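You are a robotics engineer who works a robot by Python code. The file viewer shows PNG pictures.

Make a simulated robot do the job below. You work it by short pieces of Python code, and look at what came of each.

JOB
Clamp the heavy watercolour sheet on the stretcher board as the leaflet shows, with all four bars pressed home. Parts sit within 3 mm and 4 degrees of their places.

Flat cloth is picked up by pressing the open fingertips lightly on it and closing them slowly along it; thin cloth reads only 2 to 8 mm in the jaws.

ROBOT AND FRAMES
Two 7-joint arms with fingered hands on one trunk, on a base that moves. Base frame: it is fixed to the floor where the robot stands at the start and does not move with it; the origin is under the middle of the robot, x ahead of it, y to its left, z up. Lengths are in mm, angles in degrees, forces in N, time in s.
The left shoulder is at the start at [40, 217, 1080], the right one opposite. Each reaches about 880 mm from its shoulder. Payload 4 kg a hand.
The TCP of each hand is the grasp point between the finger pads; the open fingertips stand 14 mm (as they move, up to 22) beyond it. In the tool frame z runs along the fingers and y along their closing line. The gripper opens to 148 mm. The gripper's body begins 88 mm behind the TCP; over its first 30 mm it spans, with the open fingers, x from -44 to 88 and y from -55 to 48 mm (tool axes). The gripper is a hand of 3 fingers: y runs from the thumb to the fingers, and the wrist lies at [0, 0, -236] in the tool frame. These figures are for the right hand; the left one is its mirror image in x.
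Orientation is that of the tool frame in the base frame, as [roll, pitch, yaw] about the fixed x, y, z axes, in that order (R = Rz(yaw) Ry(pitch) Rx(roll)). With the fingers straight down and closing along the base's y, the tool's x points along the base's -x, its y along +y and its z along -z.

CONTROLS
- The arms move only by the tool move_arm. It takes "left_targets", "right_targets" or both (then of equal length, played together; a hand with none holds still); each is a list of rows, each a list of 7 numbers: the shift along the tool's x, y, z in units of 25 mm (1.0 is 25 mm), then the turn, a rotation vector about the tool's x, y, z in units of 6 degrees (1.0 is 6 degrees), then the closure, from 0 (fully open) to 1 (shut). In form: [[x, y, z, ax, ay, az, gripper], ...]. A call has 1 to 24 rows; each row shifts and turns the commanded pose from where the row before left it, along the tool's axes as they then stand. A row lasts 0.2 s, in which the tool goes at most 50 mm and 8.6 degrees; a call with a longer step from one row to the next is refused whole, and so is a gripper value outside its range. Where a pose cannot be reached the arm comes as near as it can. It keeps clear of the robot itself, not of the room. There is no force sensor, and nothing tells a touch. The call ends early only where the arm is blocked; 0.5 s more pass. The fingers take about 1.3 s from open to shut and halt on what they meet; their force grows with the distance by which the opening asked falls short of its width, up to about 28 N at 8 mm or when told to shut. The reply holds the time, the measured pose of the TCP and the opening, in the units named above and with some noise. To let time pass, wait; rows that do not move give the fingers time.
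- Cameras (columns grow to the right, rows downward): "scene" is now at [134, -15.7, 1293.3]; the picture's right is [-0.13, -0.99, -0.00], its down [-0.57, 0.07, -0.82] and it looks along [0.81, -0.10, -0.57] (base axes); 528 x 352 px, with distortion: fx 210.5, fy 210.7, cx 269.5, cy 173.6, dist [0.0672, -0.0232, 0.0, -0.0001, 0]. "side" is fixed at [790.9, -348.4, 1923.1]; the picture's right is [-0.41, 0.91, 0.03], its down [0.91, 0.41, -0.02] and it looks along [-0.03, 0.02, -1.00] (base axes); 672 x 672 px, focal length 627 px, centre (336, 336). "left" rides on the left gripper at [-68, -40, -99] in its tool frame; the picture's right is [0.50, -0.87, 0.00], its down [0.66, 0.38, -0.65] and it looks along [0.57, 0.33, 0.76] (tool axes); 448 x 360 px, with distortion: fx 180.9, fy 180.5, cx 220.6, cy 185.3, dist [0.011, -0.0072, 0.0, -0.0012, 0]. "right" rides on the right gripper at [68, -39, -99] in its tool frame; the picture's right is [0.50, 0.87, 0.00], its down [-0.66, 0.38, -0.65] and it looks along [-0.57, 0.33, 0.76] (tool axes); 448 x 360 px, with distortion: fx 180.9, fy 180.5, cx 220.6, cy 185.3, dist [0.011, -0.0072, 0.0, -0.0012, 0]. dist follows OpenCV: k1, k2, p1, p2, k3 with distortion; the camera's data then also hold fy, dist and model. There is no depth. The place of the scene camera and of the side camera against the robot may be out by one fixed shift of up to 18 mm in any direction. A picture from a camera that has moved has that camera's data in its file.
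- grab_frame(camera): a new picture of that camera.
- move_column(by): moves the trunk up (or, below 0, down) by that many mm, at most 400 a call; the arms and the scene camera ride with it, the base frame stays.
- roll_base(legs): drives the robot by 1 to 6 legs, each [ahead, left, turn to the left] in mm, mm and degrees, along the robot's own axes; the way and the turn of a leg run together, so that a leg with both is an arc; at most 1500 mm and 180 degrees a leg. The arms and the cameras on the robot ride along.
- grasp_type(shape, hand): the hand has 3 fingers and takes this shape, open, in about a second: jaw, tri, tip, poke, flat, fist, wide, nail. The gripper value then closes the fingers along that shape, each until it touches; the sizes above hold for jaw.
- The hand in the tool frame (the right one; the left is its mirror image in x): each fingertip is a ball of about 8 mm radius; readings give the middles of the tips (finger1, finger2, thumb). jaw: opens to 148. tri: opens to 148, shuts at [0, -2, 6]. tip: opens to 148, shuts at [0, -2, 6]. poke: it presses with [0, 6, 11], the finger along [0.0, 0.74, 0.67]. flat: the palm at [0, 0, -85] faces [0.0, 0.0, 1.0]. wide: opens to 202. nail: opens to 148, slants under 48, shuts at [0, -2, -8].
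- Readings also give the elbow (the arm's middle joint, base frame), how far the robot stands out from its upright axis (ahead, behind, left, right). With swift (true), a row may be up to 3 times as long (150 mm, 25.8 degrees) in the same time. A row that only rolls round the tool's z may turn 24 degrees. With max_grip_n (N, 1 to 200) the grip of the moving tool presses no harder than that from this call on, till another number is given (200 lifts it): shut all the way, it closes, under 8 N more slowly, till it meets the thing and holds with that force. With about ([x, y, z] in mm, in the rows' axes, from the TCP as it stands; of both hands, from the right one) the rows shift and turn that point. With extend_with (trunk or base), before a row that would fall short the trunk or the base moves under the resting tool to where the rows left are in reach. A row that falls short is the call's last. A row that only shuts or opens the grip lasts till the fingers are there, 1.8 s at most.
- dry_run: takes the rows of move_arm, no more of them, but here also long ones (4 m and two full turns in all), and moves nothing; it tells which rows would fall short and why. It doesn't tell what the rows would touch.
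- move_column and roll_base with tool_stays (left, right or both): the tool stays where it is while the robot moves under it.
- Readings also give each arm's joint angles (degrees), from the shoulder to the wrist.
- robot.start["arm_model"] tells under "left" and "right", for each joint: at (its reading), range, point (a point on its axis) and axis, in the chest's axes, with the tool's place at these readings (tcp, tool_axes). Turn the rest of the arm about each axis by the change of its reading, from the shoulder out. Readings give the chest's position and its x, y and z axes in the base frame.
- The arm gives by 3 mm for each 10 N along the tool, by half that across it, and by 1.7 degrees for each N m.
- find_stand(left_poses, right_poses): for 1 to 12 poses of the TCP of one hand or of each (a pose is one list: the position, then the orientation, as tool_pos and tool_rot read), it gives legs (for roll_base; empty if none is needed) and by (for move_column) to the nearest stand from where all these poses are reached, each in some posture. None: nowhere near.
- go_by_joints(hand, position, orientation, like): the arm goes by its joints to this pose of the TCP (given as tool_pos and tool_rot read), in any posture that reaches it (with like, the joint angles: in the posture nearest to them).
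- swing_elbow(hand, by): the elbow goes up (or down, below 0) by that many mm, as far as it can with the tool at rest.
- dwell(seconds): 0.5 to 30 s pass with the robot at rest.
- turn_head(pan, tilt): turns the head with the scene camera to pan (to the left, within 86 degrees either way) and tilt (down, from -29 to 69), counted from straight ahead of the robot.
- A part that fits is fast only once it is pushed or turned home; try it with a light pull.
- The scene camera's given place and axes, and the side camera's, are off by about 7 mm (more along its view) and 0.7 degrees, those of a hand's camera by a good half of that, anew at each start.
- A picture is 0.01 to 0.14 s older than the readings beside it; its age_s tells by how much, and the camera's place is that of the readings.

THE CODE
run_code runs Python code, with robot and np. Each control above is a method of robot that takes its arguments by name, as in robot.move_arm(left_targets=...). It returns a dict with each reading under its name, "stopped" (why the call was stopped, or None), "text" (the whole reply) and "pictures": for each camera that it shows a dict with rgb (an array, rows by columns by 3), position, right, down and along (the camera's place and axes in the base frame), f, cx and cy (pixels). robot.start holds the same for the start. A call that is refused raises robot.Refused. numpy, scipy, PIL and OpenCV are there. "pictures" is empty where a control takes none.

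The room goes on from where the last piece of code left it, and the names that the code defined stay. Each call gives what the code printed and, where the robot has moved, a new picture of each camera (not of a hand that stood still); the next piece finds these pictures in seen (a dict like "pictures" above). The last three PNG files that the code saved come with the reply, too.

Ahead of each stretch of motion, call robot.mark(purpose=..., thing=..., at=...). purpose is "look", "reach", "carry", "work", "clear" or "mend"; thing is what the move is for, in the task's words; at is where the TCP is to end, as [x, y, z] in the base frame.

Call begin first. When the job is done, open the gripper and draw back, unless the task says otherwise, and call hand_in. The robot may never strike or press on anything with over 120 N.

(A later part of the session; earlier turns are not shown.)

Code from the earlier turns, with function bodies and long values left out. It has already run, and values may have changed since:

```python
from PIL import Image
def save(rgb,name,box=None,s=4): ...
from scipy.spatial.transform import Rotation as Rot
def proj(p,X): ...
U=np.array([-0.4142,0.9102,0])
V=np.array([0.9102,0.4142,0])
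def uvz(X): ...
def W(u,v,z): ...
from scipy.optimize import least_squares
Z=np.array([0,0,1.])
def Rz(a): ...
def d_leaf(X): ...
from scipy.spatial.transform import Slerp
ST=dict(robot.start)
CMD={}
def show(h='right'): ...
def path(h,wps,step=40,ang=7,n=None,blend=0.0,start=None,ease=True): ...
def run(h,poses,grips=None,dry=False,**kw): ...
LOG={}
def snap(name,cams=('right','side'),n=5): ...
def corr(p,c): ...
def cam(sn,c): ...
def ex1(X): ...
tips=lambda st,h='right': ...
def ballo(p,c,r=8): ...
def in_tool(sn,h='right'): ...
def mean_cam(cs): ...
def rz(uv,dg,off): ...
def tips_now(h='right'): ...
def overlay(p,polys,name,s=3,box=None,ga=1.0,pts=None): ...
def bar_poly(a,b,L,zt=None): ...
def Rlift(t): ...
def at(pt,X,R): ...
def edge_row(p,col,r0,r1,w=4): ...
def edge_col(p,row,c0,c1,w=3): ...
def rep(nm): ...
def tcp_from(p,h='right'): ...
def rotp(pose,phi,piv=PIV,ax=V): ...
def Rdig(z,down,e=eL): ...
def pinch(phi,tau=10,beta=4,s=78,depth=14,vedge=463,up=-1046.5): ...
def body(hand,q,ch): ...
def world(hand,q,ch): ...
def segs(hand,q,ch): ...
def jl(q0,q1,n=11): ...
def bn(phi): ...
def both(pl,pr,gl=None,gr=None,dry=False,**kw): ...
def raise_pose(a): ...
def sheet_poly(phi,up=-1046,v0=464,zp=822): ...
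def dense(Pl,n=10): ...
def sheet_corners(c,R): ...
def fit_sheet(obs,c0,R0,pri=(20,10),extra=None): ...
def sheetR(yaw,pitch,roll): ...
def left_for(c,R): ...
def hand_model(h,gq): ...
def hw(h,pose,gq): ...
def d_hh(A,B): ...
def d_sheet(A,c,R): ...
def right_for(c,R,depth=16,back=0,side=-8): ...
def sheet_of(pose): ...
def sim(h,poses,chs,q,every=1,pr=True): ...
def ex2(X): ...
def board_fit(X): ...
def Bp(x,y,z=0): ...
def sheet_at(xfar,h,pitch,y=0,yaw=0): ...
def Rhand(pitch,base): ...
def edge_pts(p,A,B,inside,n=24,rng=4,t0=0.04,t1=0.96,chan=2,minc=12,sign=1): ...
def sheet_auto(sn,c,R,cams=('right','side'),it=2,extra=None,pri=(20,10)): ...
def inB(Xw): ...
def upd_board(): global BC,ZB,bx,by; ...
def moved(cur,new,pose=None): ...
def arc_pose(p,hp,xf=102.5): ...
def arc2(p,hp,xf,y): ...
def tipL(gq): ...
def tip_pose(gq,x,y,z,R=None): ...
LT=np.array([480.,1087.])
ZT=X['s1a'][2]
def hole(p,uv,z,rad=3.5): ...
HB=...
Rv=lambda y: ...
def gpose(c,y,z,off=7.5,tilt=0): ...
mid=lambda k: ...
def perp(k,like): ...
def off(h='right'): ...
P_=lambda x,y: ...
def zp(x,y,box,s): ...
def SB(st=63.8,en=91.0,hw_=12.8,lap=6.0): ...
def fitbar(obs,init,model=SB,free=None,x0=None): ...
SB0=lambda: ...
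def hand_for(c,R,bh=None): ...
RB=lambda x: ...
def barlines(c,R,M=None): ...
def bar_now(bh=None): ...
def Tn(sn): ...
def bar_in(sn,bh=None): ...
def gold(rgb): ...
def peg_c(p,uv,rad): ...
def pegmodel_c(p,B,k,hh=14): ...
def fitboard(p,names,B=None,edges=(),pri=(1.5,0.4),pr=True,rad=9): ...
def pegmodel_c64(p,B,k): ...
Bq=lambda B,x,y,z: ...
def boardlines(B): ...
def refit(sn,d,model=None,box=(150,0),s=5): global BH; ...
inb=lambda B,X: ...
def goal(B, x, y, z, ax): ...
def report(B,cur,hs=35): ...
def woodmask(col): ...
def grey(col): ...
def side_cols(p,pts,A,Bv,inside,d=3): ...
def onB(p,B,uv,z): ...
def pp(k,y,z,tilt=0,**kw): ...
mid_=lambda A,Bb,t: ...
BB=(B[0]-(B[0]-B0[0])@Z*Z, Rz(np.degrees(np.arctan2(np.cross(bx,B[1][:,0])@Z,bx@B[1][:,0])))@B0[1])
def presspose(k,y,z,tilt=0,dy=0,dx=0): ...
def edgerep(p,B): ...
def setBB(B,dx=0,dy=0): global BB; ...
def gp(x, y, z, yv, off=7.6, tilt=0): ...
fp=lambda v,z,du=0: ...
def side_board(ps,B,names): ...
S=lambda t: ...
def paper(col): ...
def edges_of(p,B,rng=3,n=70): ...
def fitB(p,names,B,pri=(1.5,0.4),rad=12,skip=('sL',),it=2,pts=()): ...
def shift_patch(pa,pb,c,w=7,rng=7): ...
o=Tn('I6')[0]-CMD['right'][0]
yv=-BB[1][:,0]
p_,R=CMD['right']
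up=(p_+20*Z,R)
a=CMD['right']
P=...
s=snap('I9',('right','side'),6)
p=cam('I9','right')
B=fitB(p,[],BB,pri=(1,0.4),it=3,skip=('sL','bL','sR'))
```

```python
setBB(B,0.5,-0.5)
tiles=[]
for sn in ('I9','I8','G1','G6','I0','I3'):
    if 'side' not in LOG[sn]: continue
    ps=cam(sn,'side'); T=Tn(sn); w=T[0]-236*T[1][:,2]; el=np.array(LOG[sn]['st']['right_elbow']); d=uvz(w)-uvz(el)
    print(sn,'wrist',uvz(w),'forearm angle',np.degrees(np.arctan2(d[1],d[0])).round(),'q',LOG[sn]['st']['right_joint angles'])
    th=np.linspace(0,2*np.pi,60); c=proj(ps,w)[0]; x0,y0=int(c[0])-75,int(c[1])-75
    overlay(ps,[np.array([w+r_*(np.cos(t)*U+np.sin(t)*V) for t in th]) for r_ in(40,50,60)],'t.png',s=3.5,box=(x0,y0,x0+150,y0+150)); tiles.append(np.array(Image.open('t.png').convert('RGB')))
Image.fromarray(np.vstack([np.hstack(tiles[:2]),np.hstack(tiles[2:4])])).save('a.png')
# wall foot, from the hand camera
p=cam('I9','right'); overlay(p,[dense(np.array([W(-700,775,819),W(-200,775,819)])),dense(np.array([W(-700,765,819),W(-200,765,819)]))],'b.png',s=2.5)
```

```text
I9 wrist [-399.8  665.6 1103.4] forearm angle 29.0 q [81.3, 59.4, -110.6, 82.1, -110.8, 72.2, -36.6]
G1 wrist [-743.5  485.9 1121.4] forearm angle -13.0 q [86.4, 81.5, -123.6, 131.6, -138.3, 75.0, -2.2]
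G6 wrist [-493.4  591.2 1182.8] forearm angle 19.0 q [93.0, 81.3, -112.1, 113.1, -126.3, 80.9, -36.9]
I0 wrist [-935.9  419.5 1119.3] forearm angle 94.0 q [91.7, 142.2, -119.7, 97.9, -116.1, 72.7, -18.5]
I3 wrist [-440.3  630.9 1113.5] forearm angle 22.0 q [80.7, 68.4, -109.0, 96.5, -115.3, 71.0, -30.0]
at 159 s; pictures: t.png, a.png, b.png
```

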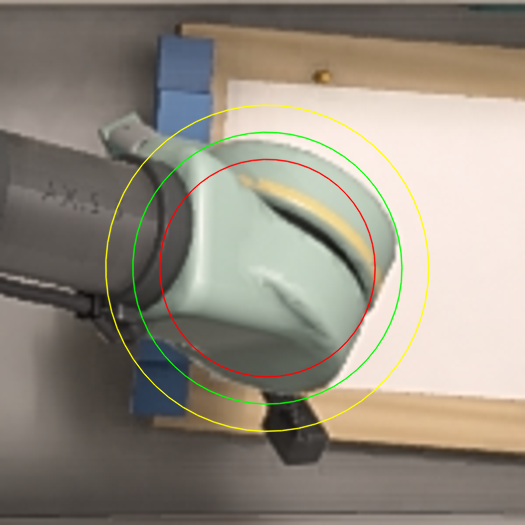

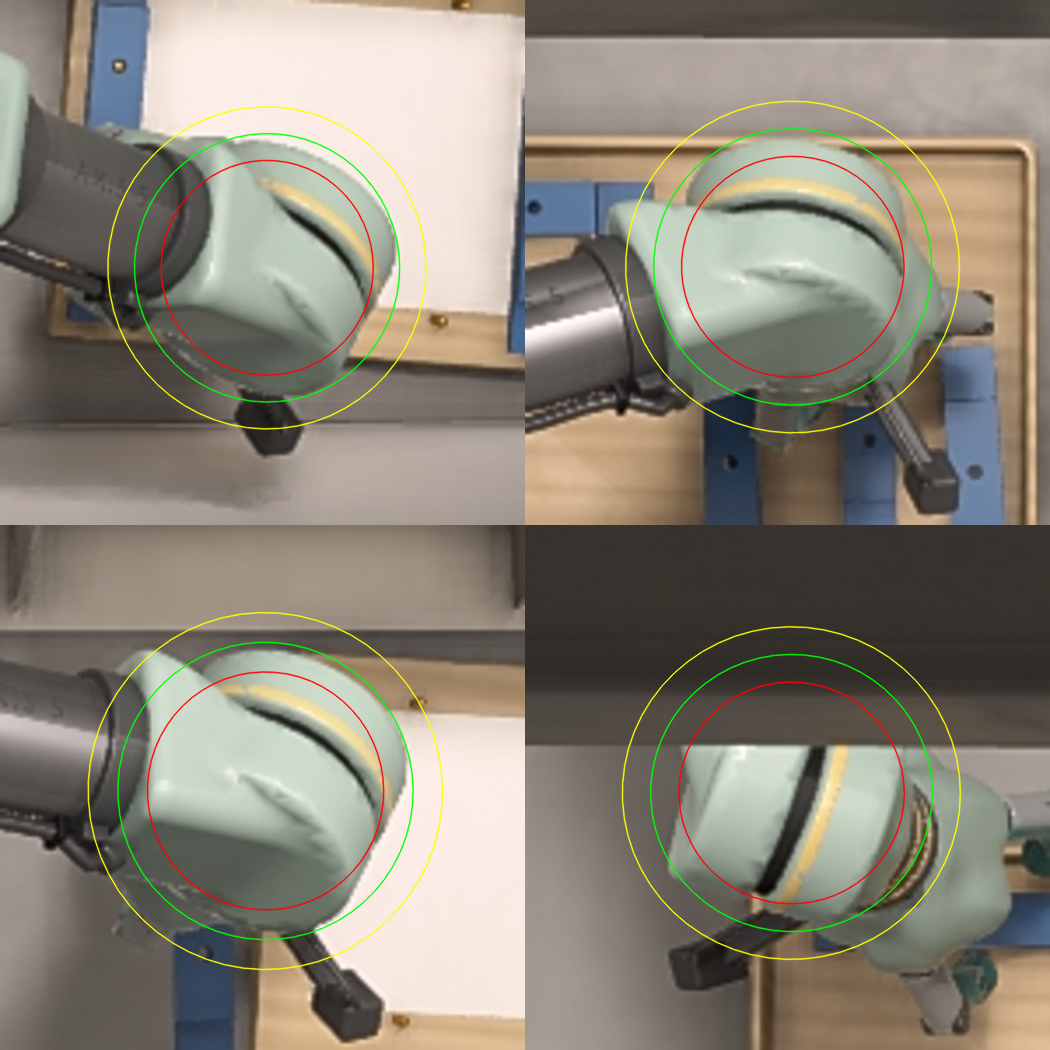

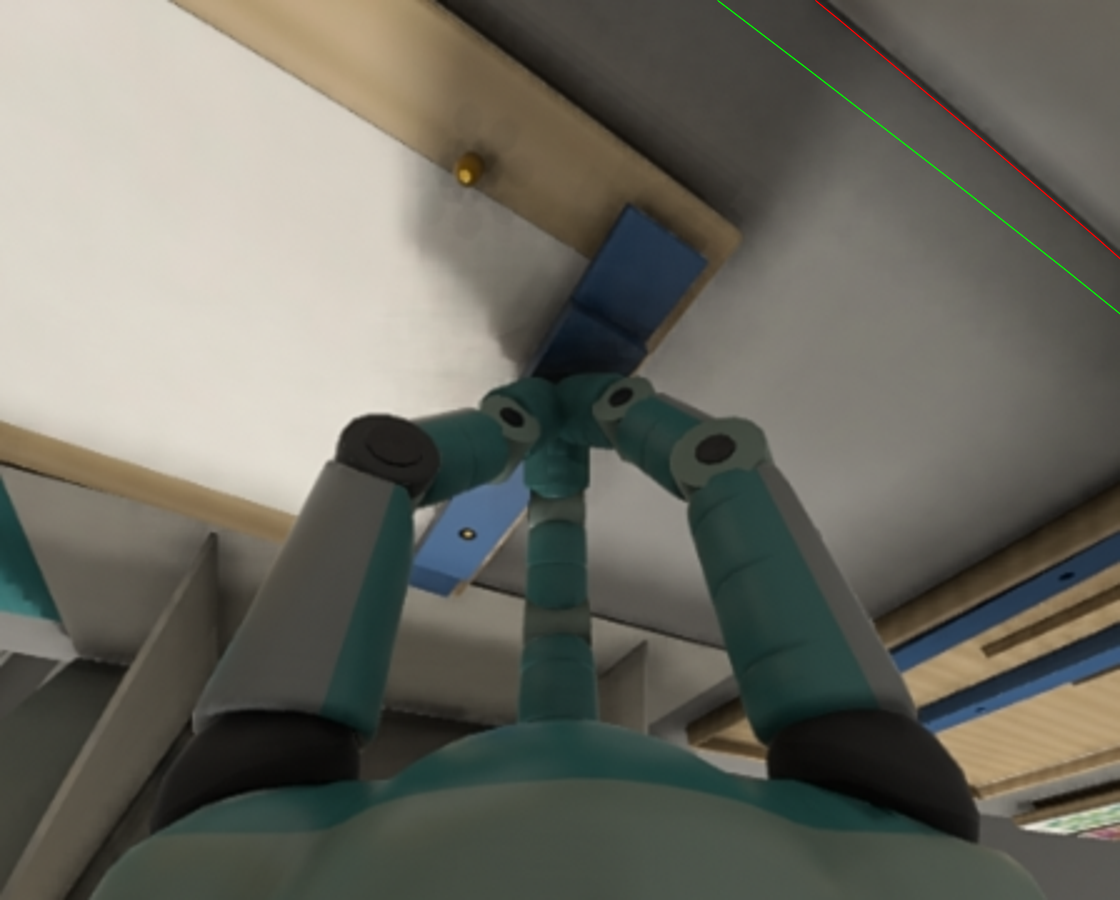

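```python
lean=lambda R,a:R@Rot.from_euler('x',-a,degrees=True).as_matrix()
Rg=lean(Rv(perp('l1',-U)),2.5); c=mid('l1').copy(); c[2]=834.8
G_l1=at(np.array([0,-7.6,6.]),c,Rg); OFF=2*U-1.5*V
hov=(G_l1[0]+40*Z-OFF,Rg); a=CMD['right']
pre=[(a[0]+10*Z,a[1]),(a[0]+28*Z-3*U,a[1])]
P=pre+path('right',[(W(-450,655,905),a[1]),(hov[0]+25*Z+70*U,Rg),(hov[0]+6*Z+8*U,Rg),hov],step=45,blend=35,start=pre[-1])
gr=list(np.interp(np.arange(len(P)),[0,2,7],[1,1,0.66]))
ch=(np.array(ST['chest position']),Rz(ST['robot x, y, heading'][2]))
q=sim('right',P,ch,np.array(ST['right_joint angles']),every=4)
robot.mark(purpose='reach',thing='long bar',at=[float(x) for x in G_l1[0]])
r=run('right',P,gr); show('right')
s=snap('J0',('right','side'),6); p=cam('J0','right')
overlay(p,[dense(bar_poly(*HB[k],244)) for k in('l1','l2')],'a.png',s=2.6,pts=HB['l1']+HB['l2'])
for h_ in HB['l1']:
    uv=proj(p,[h_])[0]; print(uv, uvz(hole(p,uv,ZT,6))-uvz(h_))
print(uvz(Tn('J0')[0]-CMD['right'][0]))
save(s['side']['rgb'],'b.png',(430,305,620,460),6)
```

```text
[  80.6   58.8 -110.5   79.8 -109.7   72.   -38.5] 0.0 {'up': 154, 'fore': 147, 'hand': 186, 'wall': 103, 'elbow': [-614.0, 545.0, 1234.0]}
   [  87.    76.9 -113.    95.2 -114.9   76.7  -43.9] 0.0 {'up': 192, 'fore': 151, 'hand': 165, 'wall': 123, 'elbow': [-721.0, 511.0, 1262.0]}
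   [  86.1   99.  -113.5   98.  -116.3   76.   -66. ] 0.0 {'up': 256, 'fore': 153, 'hand': 150, 'wall': 150, 'elbow': [-831.0, 424.0, 1269.0]}
   [  86.8  106.7 -120.9   84.6 -106.5   67.4  -86.8] 0.0 {'up': 279, 'fore': 217, 'hand': 223, 'wall': 159, 'elbow': [-862.0, 383.0, 1268.0]}
t 162.4 right uvz [-813.3  609.6  882.6] err uvz [ 0.4 -1.6  1.5] rot err [ 0.  -0.2  0.1] w 49.3 
  tips [[28.8, 17.3, 5.4], [-28.3, 16.2, 6.4], [-0.1, -32.5, 5.7]] 
  q [85.5, 108.2, -118.8, 87.4, -108.0, 68.1, -85.6] elbow [-868.   380.3 1268.8] chest z 1274.4
[184.2 183.3] [-1.4  0.4  0. ]
[250.5  69.4] [-0.5  0.9  0. ]
[ 1.  -0.7  1. ]
at 162 s; pictures: scene, right, left, side, a.png, b.png
```

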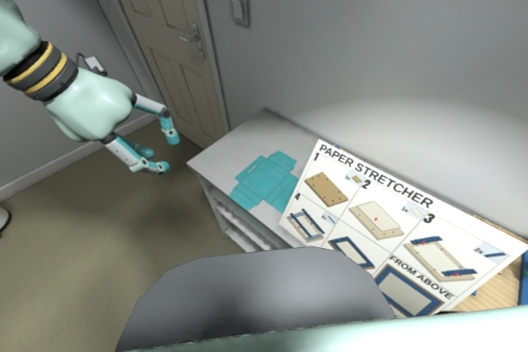

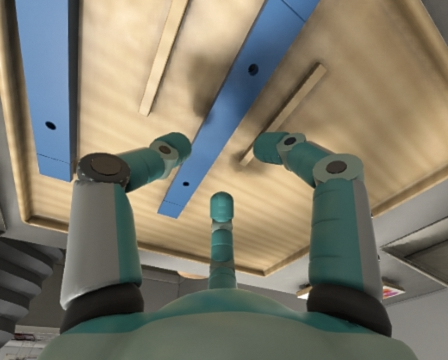

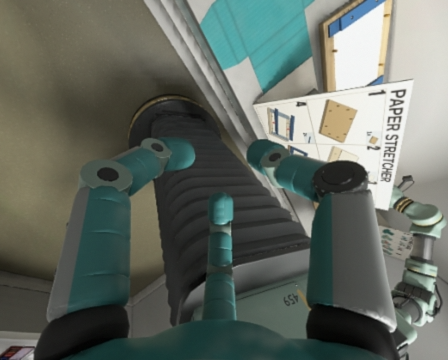

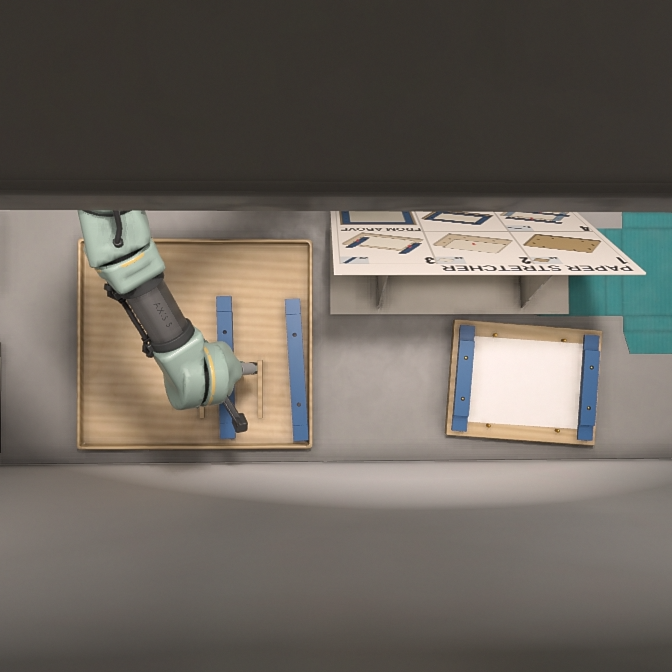

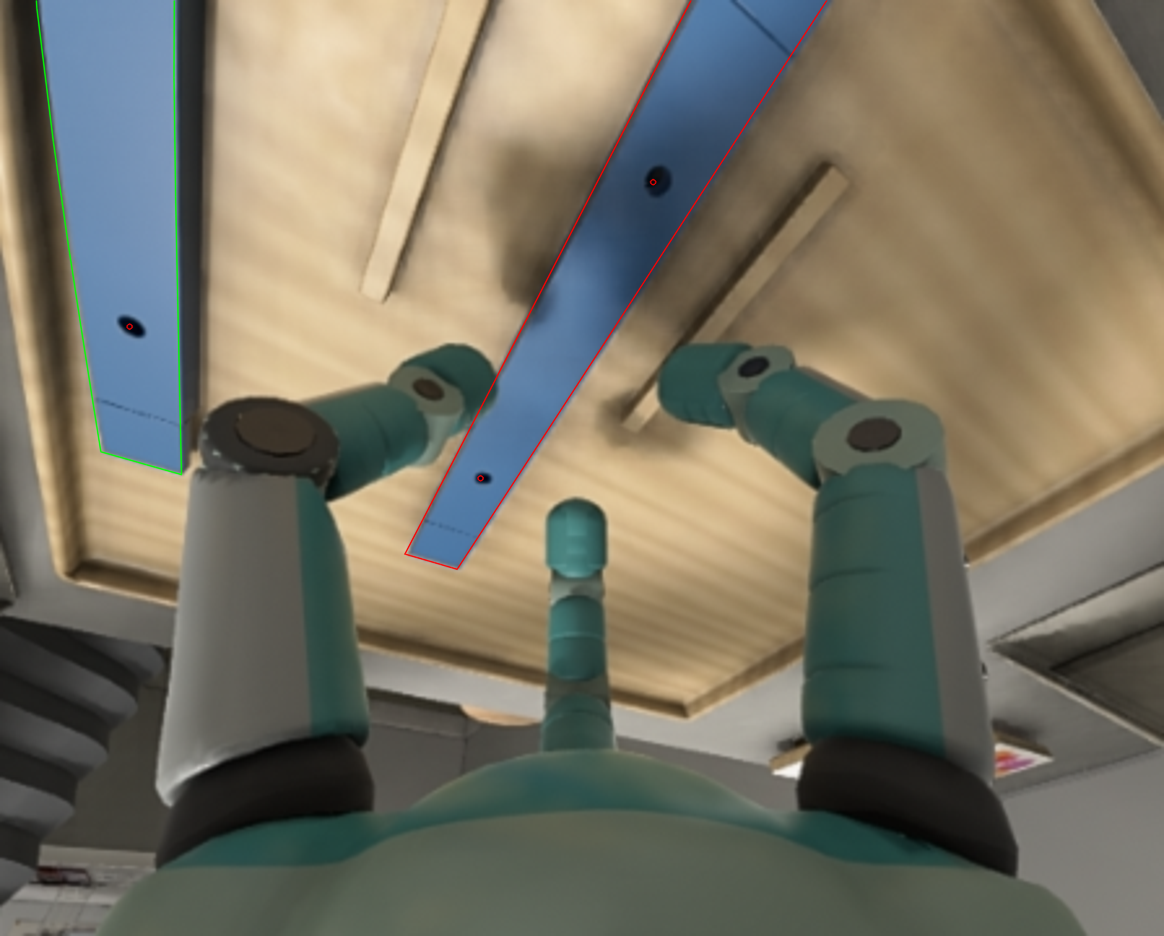

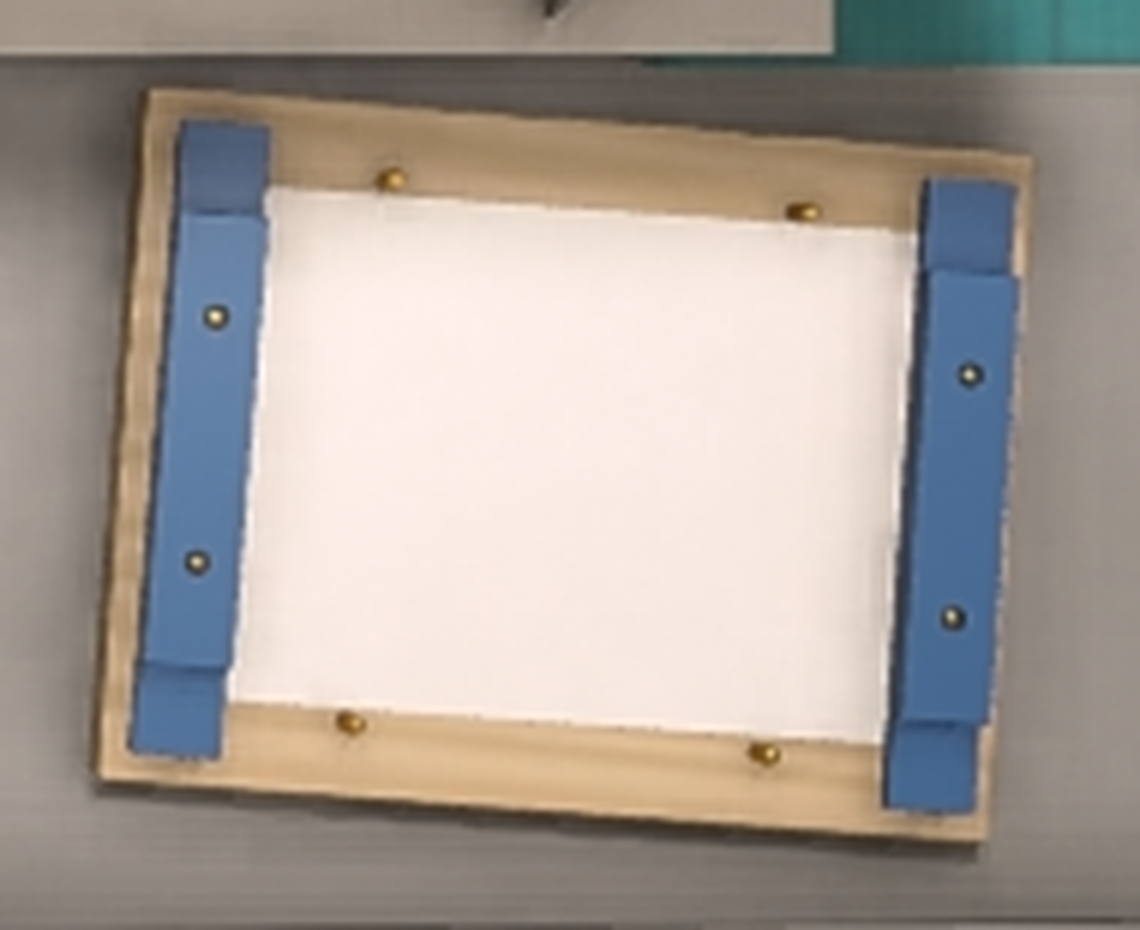

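```python
tgt=(G_l1[0]-0.95*U+0.65*V-(1.3*U-0.7*V+2.8*Z),Rg)
r=run('right',path('right',[tgt],n=4),0.66); show('right')
s=snap('J1',('right',),6); p=cam('J1','right')
def LB(st=95.0,en=122.0,hw_=12.8):
    return {'hF':(60,0,0),'hN':(-60,0,0),'sFL':(st,hw_,0),'sFR':(st,-hw_,0),'sNL':(-st,hw_,0),'sNR':(-st,-hw_,0),
            'eFL':(en,hw_,0),'eFR':(en,-hw_,0),'eNL':(-en,hw_,0),'eNR':(-en,-hw_,0)}
e=HB['l1'][1]-HB['l1'][0]; e/=np.linalg.norm(e); cur=(mid('l1')-0.95*U+0.65*V,RB(e)); T=Tn('J1'); BH=(T[1].T@(cur[0]-T[0]),T[1].T@cur[1]); print(BH[0])
overlay(p,barlines(*cur,LB()),'a.png',s=4.5,box=(130,0,370,260))
print(uvz(T[0]+np.array(ST['right_fingertips'])@T[1].T))
```

```text
t 163.7 right uvz [-812.   610.2  841.3] err uvz [ 2.  -0.8  3. ] rot err [ 0.2 -0.   0.2] w 49.7 
  tips [[28.8, 17.3, 5.4], [-28.3, 16.2, 6.4], [0.1, -32.0, 6.0]] 
  q [90.9, 103.8, -132.6, 82.2, -101.5, 57.6, -83.6] elbow [-852.8  401.4 1255.8] chest z 1278.5
[-0.4 -7.1  5.2]
[[-829.1  639.8  837. ]
 [-829.3  582.7  836. ]
 [-780.5  610.1  834.6]]
at 164 s; pictures: scene, right, side, a.png
```

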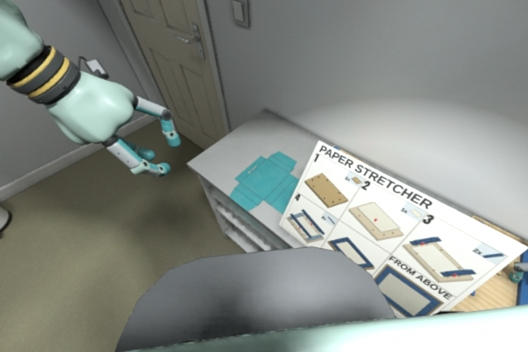

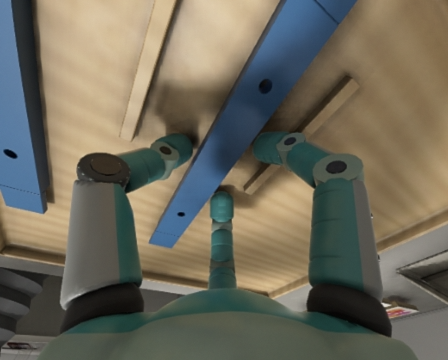

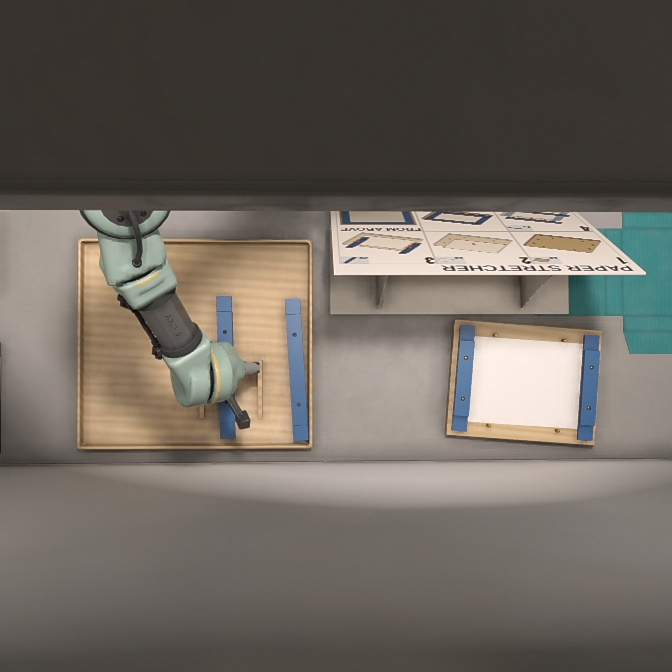

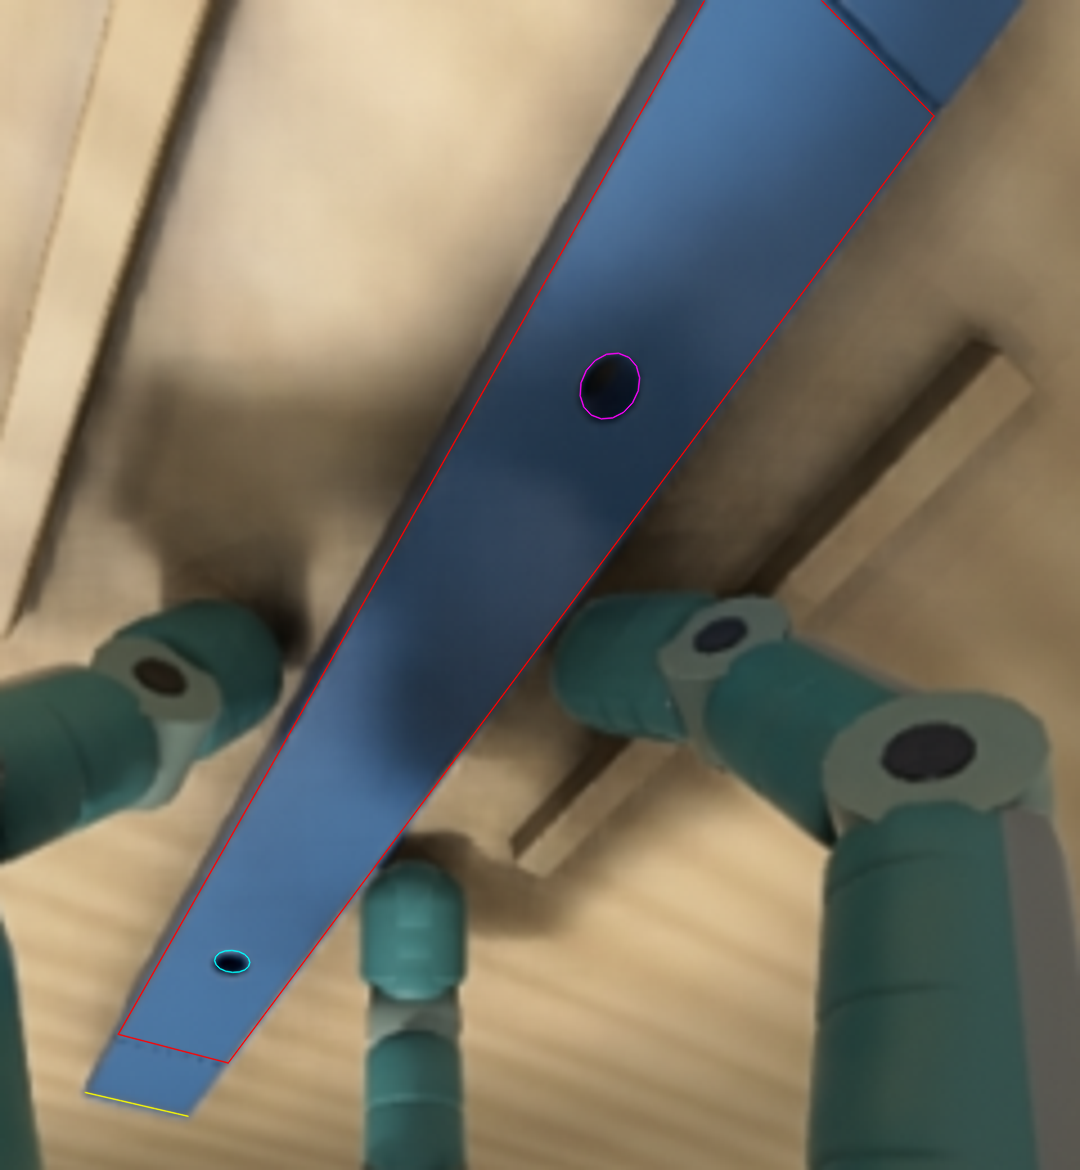

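```python
a=CMD['right']; a=(a[0]-1.0*Z,a[1])
r=run('right',[a],0.67,max_grip_n=4)
r=run('right',[a],0.78); print(ST['right_fingertips'],ST['time'],uvz(off()))
robot.mark(purpose='carry',thing='long bar',at=[float(x) for x in Bq(BB,0,78.2+7,18)])
r=run('right',[(a[0]+z*Z,a[1]) for z in (0,0,6,13,22,32)]); show('right')
s=snap('J2',('right','side'),6); p=cam('J2','right')
LB0=lambda: LB(95.5,122.2,12.8)
overlay(p,barlines(*bar_in('J2'),LB0()),'a.png',s=4.5,box=(130,0,370,260))
```

```text
[[19.1, 12.2, 4.8], [-19.4, 11.8, 4.7], [-1.3, -27.5, 4.9]] 165.5 [ 3.4 -1.2  1.6]
t 167.3 right uvz [-813.8  610.7  869.6] err uvz [ 0.2 -0.3  0.3] rot err [-0.  -0.2 -0.1] w 37.5 
  tips [[19.1, 12.2, 4.8], [-19.4, 11.8, 4.7], [-1.3, -27.5, 4.9]] 
  q [83.9, 106.4, -121.4, 85.8, -104.8, 63.3, -84.6] elbow [-861.9  385.5 1272.9] chest z 1276.8
at 167 s; pictures: scene, right, side, a.png
```

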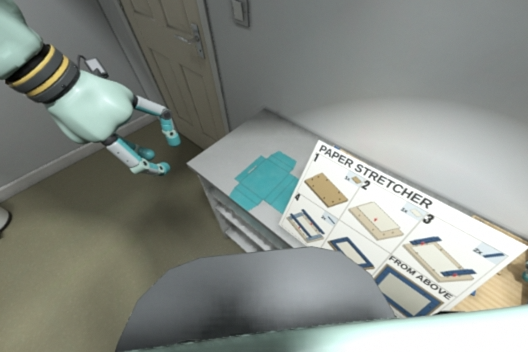

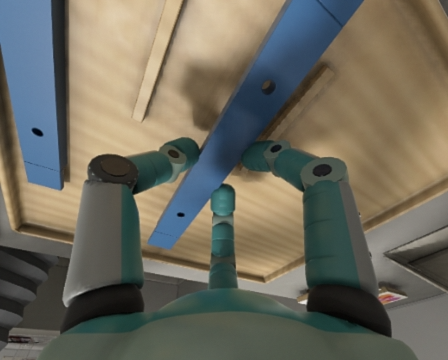

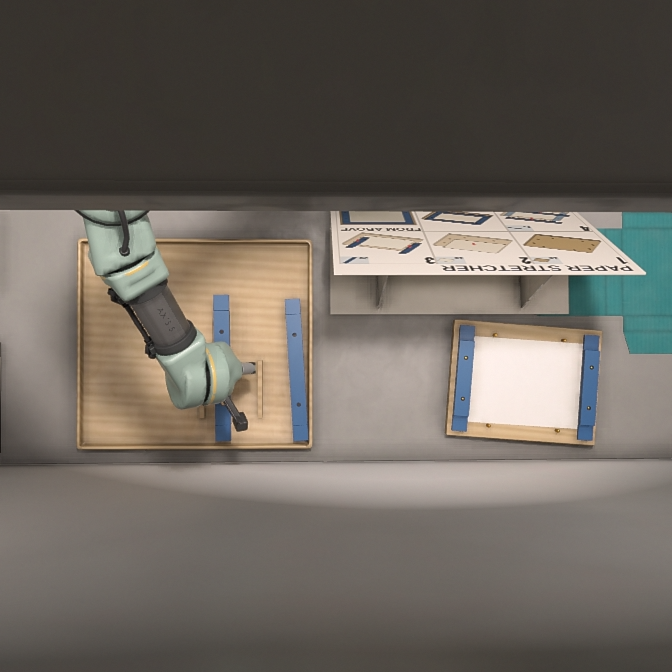

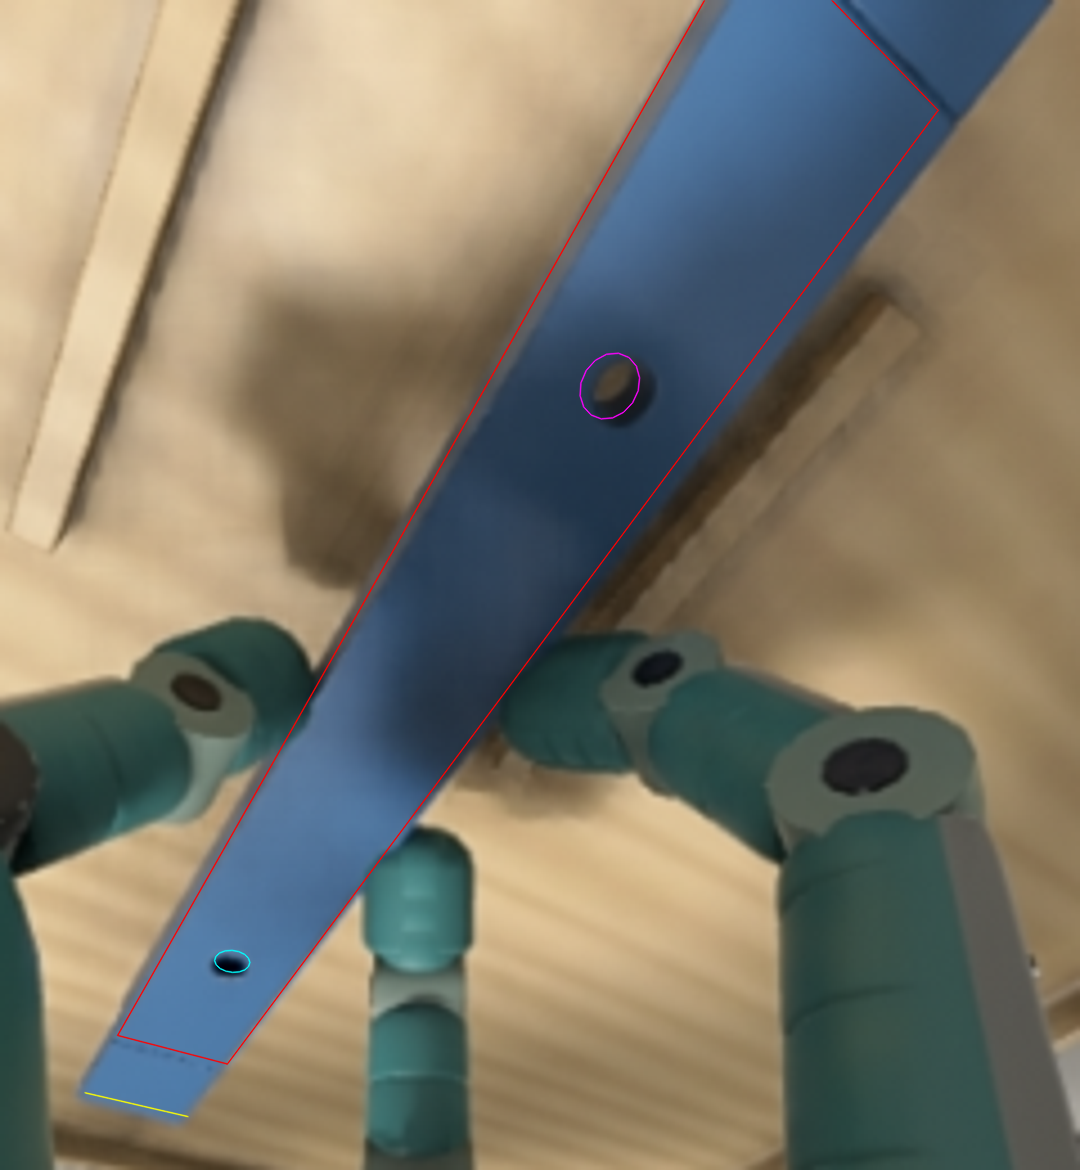

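```python
def line_res(p,c,R,y,z,pts):
    # pixel distance of the points from the projected bar edge
    xs=np.linspace(-125,125,60); L=proj(p,c+np.c_[xs,np.full(60,y),np.full(60,z)]@R.T); out=[]
    for q in pts:
        i=np.clip(np.argmin(np.linalg.norm(L-q,axis=1)),1,58); t=L[i+1]-L[i-1]; t/=np.linalg.norm(t); out.append(np.cross(t,q-L[i]))
    return np.array(out)
blue=lambda r:(r[...,2]-r[...,0])/(r[...,2]+r[...,0]+10)*200
def bar_edges(p,cur,xr=(-92,92)):
    c,R=cur; P_=lambda x,y,z:c+R@np.array([x,y,z],float); E={}
    for k,(y,z) in dict(rt=(-12.8,0),lb=(12.8,-12.3)).items():
        A,Bv=P_(xr[0],y,z),P_(xr[1],y,z); pts=edge_pts(p,A,Bv,c,n=40,rng=3.5,chan=(blue if k=='rt' else lambda r:-r[...,0]),minc=6)
        i,o=side_cols(p,pts,A,Bv,c,3.5); E[k]=pts[(i[:,2]>1.05*i[:,1])&(o[:,0]>0.97*o[:,1])&(o[:,0]>o[:,2]*0.95)]
    return E
def refit2(sn,d,model,box=(130,0),s=4.5,EO=None,use=('rt','lb')):
    global BH
    T=Tn(sn); p=cam(sn,'right'); ob=[(p,k,zp(*v,box,s),1) for k,v in d.items()]
    cur,_,_=fitbar(ob,bar_in(sn),model=model); M=model(); E=bar_edges(p,cur); EO=EO or dict(rt=-12.8,lb=12.8)
    def un(x): return cur[0]+x[:3],cur[1]@Rot.from_rotvec(np.radians(x[3:6])).as_matrix()
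    def f(x):
        c,R=un(x); return np.concatenate([proj(p,c+R@np.array(M[k],float))[0]-uv for _,k,uv,w in ob]+[0.5*line_res(p,c,R,EO[k],0 if k=='rt' else -12.3,E[k]) for k in use])
    s_=least_squares(f,np.zeros(6),loss='soft_l1',f_scale=0.4); c,R=un(s_.x); BH=(T[1].T@(c-T[0]),T[1].T@R)
    e=np.degrees(Rot.from_matrix(BH[1]@np.diag([1.,-1,-1])).as_rotvec())
    print('edges',{k:len(v) for k,v in E.items()},'rms',np.sqrt(np.mean(s_.fun**2)).round(2),'in tool',BH[0],'rot in tool',e.round(2),'moved by edges',s_.x.round(2)); return (c,R),E
keep=BH
cur1,E1=refit2('J1',dict(hF=(610,387),hN=(232,962),sFR=(938,110),sNL=(116,1038),sNR=(226,1064),eNL=(84,1093),eNR=(189,1117)),LB0); print(uvz(cur1[0]),cur1[1][:,2].round(3), np.degrees(np.arcsin(cur1[1][2,:2])))
BH=keep
cur,E2=refit2('J2',dict(hF=(625,394),hN=(230,965),sFR=(959,119),sNL=(112,1041),sNR=(223,1068),eNL=(78,1097),eNR=(184,1123)),LB0); print(uvz(cur[0]),np.degrees(np.arcsin(cur[1][2,:2])))
print('tips in bar frame',(np.array(ST['right_fingertips'])-BH[0])@BH[1])
```

```text
edges {'rt': 33, 'lb': 37} rms 0.2 in tool [-0.4 -6.9  4.8] rot in tool [ 2.5  0.1 -0.3] moved by edges [ 0.  -0.   0.1 -0.4 -0.1 -0.1]
[-805.5  610.1  836.7] [ 0. -0.  1.] [0.  0.4]
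edges {'rt': 30, 'lb': 32} rms 0.49 in tool [ 0.1 -6.2  3.9] rot in tool [ 1.7 -0.2  0.7] moved by edges [ 0.1 -0.1 -0.4 -1.   0.2 -0.2]
[-807.   609.4  865. ] [-0.4 -0.8]
tips in bar frame [[ 19.2 -18.2  -0.2]
 [-19.3 -18.2  -0.3]
 [ -1.6  21.3  -1.6]]
at 167 s; pictures: none, as the robot has not moved
```

```python
Bs=side_board(cam('J2','side'),BB,['pN1','pN2','pF1','pF2']); setBB(Bs,-0.5,0)
def goalr(B,x,y,z,roll=0):
    c,R=goal(B,x,y,z,(1,0,0)); return c,R@Rot.from_euler('x',roll,degrees=True).as_matrix()
for roll in (-1.8,1.8): 
    h_=hand_for(*goalr(BB,0,78.2,13.3,roll)); print(roll,'tcp',uvz(h_[0]),'wrist',uvz(h_[0]-236*h_[1][:,2]))
RF=-1.8 if uvz(hand_for(*goalr(BB,0,78.2,13.3,-1.8))[1][:,2])[1]>0.03 else 1.8
OFF=1.0*U-2*V-0.5*Z
hF=hand_for(*goalr(BB,0,78.2-31,38,RF)); hF=(hF[0]-OFF,hF[1])
a=CMD['right']; sl=Slerp([0,1],Rot.from_matrix([a[1],hF[1]])); S=lambda t:sl(t).as_matrix()
wps=[(W(-795,612,912),S(0.1)),(W(-690,625,930),S(0.55)),(W(-560,655,928),S(0.95)),(hF[0]+25*Z-70*U-8*V,hF[1]),hF]
P=path('right',wps,step=38,ang=7,blend=40)
ch=(np.array(ST['chest position']),Rz(ST['robot x, y, heading'][2]))
print(len(P)); q=sim('right',P,ch,np.array(ST['right_joint angles']),every=3)
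fin=hand_for(*goalr(BB,0,78.2,13.3,RF)); sim('right',[fin],ch,q)
for pz in P[::2]:
    c_,R_=pz[0]+pz[1]@BH[0],pz[1]@BH[1]; E=np.array([c_+R_@[s_*122,0,-12] for s_ in(-1,1)]); print(uvz(E).round().tolist(),d_leaf(E).round())
r=run('right',P+[fin],dry=True)
```

```text
side: shift [ 0.4 -0.7 -0.1] res [-0.   0.1 -0.   0.3  0.2 -0.2 -0.1 -0.2]
-1.8 tcp [-295.5  721.9  856. ] wrist [-295.4  707.4 1091.5]
1.8 tcp [-295.5  722.2  855.6] wrist [-296.6  722.4 1091.6]
21
Traceback (most recent call last):
  File "code110", line 14, in <module>
    print(len(P)); q=sim('right',P,ch,np.array(ST['right_joint angles']),every=3)
                     ~~~^^^^^^^^^^^^^^^^^^^^^^^^^^^^^^^^^^^^^^^^^^^^^^^^^^^^^^^^^
  File "code45", line 7, in sim
    if pr and (i%every==0 or i==len(poses)-1): print('  ',q,round(e,1),clear(h,q,c_))
                                                                       ~~~~~^^^^^^^^
  File "code9", line 28, in clear
    out[nm]=int(d_leaf(X).min())
                ~~~~~~^^^
  File "code9", line 21, in d_leaf
    d=LT-LB; t=np.clip(((a[:,1:]-LB)@d)/(d@d),0,1); dv=np.linalg.norm(a[:,1:]-(LB+t[:,None]*d),axis=1)
      ~~^~~
TypeError: unsupported operand type(s) for -: 'float' and 'function'
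at 167 s; pictures: none, as the robot has not moved
```

```python
LBAR=LB; LB0=lambda: LBAR(95.5,122.2,12.8); print(LT); LB=np.array([322.,820.])
q=sim('right',P,ch,np.array(ST['right_joint angles']),every=3)
fin=hand_for(*goalr(BB,0,78.2,13.3,RF)); sim('right',[fin],ch,q); print(RF)
for pz in P[::2]:
    c_,R_=pz[0]+pz[1]@BH[0],pz[1]@BH[1]; E=np.array([c_+R_@[s_*122,0,-12] for s_ in(-1,1)]); print(uvz(E).round().tolist(),d_leaf(E).round())
r=run('right',P+[fin],dry=True)
```

```text
[ 480. 1087.]
   [  82.5  107.1 -116.9   87.9 -107.1   67.   -87.5] 0.0 {'up': 281, 'fore': 214, 'hand': 216, 'wall': 159, 'elbow': [-864.0, 386.0, 1275.0]}
   [  79.3  106.3 -107.4   96.5 -113.7   73.8  -99.3] 0.0 {'up': 281, 'fore': 188, 'hand': 180, 'wall': 158, 'elbow': [-860.0, 393.0, 1283.0]}
   [  78.2  102.2 -103.5  101.2 -117.3   76.5 -110.8] 0.0 {'up': 268, 'fore': 165, 'hand': 153, 'wall': 155, 'elbow': [-844.0, 415.0, 1281.0]}
   [  78.4   93.9 -101.3  102.1 -119.9   78.9 -122.2] 0.0 {'up': 240, 'fore': 153, 'hand': 151, 'wall': 142, 'elbow': [-809.0, 454.0, 1272.0]}
   [  79.4   82.9 -100.6   99.  -121.1   80.8 -131.8] 0.0 {'up': 203, 'fore': 153, 'hand': 167, 'wall': 126, 'elbow': [-755.0, 497.0, 1260.0]}
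   [  79.5   67.4  -99.9   89.9 -121.2   82.3 -128.2] 0.0 {'up': 164, 'fore': 159, 'hand': 183, 'wall': 110, 'elbow': [-666.0, 538.0, 1243.0]}
   [  78.    50.4  -98.9   73.2 -119.2   82.3 -129.6] 0.0 {'up': 145, 'fore': 151, 'hand': 196, 'wall': 95, 'elbow': [-562.0, 553.0, 1222.0]}
   [  76.8   44.2  -98.4   65.2 -118.1   81.7 -131.1] 0.0 {'up': 135, 'fore': 141, 'hand': 199, 'wall': 91, 'elbow': [-523.0, 550.0, 1211.0]}
   [  73.6   39.6  -96.9   51.1 -114.6   79.1 -140.1] 0.0 {'up': 116, 'fore': 121, 'hand': 227, 'wall': 62, 'elbow': [-497.0, 542.0, 1191.0]}
-1.8
[[-810.0, 489.0, 872.0], [-791.0, 733.0, 871.0]] [220. 367.]
[[-803.0, 497.0, 900.0], [-729.0, 729.0, 900.0]] [210. 327.]
[[-793.0, 512.0, 906.0], [-667.0, 721.0, 906.0]] [207. 302.]
[[-778.0, 534.0, 912.0], [-607.0, 707.0, 912.0]] [205. 285.]
[[-750.0, 565.0, 913.0], [-543.0, 694.0, 913.0]] [205. 273.]
[[-712.0, 602.0, 912.0], [-480.0, 680.0, 912.0]] [213. 261.]
[[-660.0, 635.0, 909.0], [-418.0, 670.0, 909.0]] [227. 254.]
[[-590.0, 649.0, 902.0], [-348.0, 678.0, 902.0]] [240. 265.]
[[-519.0, 663.0, 894.0], [-276.0, 685.0, 894.0]] [256. 275.]
[[-449.0, 674.0, 877.0], [-206.0, 693.0, 877.0]] [274. 290.]
[[-415.0, 678.0, 865.0], [-172.0, 697.0, 865.0]] [283. 301.]
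every row is in reach
right fingertips at the last pose, as now bent (base frame): [[783.0, 52.0, 852.0], [796.0, 17.0, 852.0], [753.0, 21.0, 849.0]]
at 167 s; pictures: scene, side
```

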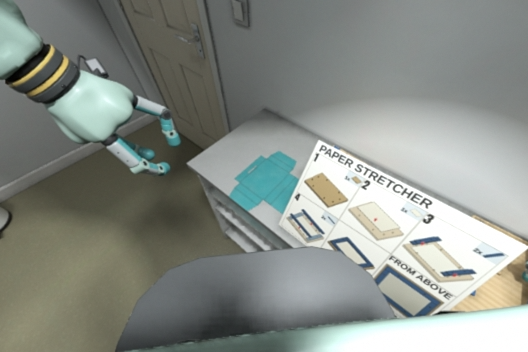

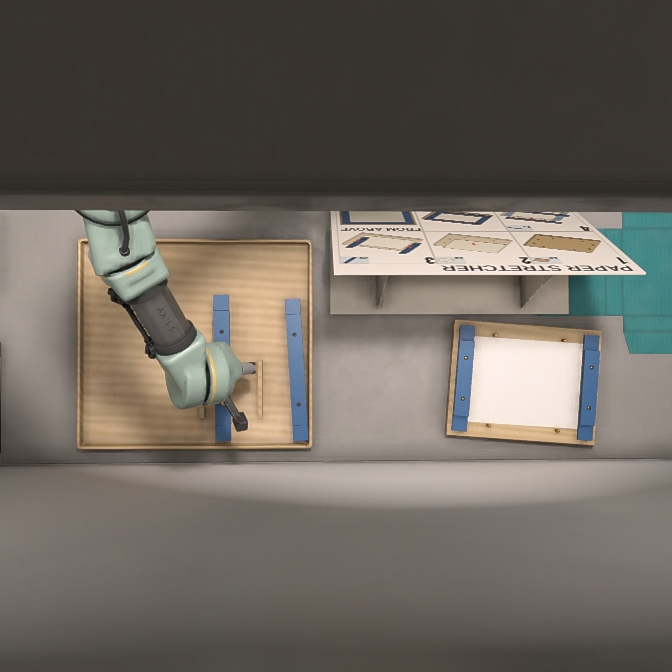

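```python
r=run('right',P); show('right')
s=snap('J3',('right','side'),6); p=cam('J3','right')
overlay(p,boardlines(BB)+barlines(*bar_in('J3'),LB0()),'a.png',s=2.6)
save(p['rgb'],'b.png',(130,0,370,260),4.5)
```

```text
t 171.9 right uvz [-294.   691.3  881. ] err uvz [ 0.1 -1.6 -0.2] rot err [ 0.  -0.1  0.1] w 37.6 
  tips [[20.0, 12.6, 4.2], [-19.4, 11.8, 4.7], [-1.3, -27.5, 4.9]] 
  q [75.9, 45.1, -96.3, 67.5, -120.6, 82.8, -129.9] elbow [-529.3  551.1 1210.4] chest z 1281.4
at 172 s; pictures: scene, right, side, a.png, b.png
```

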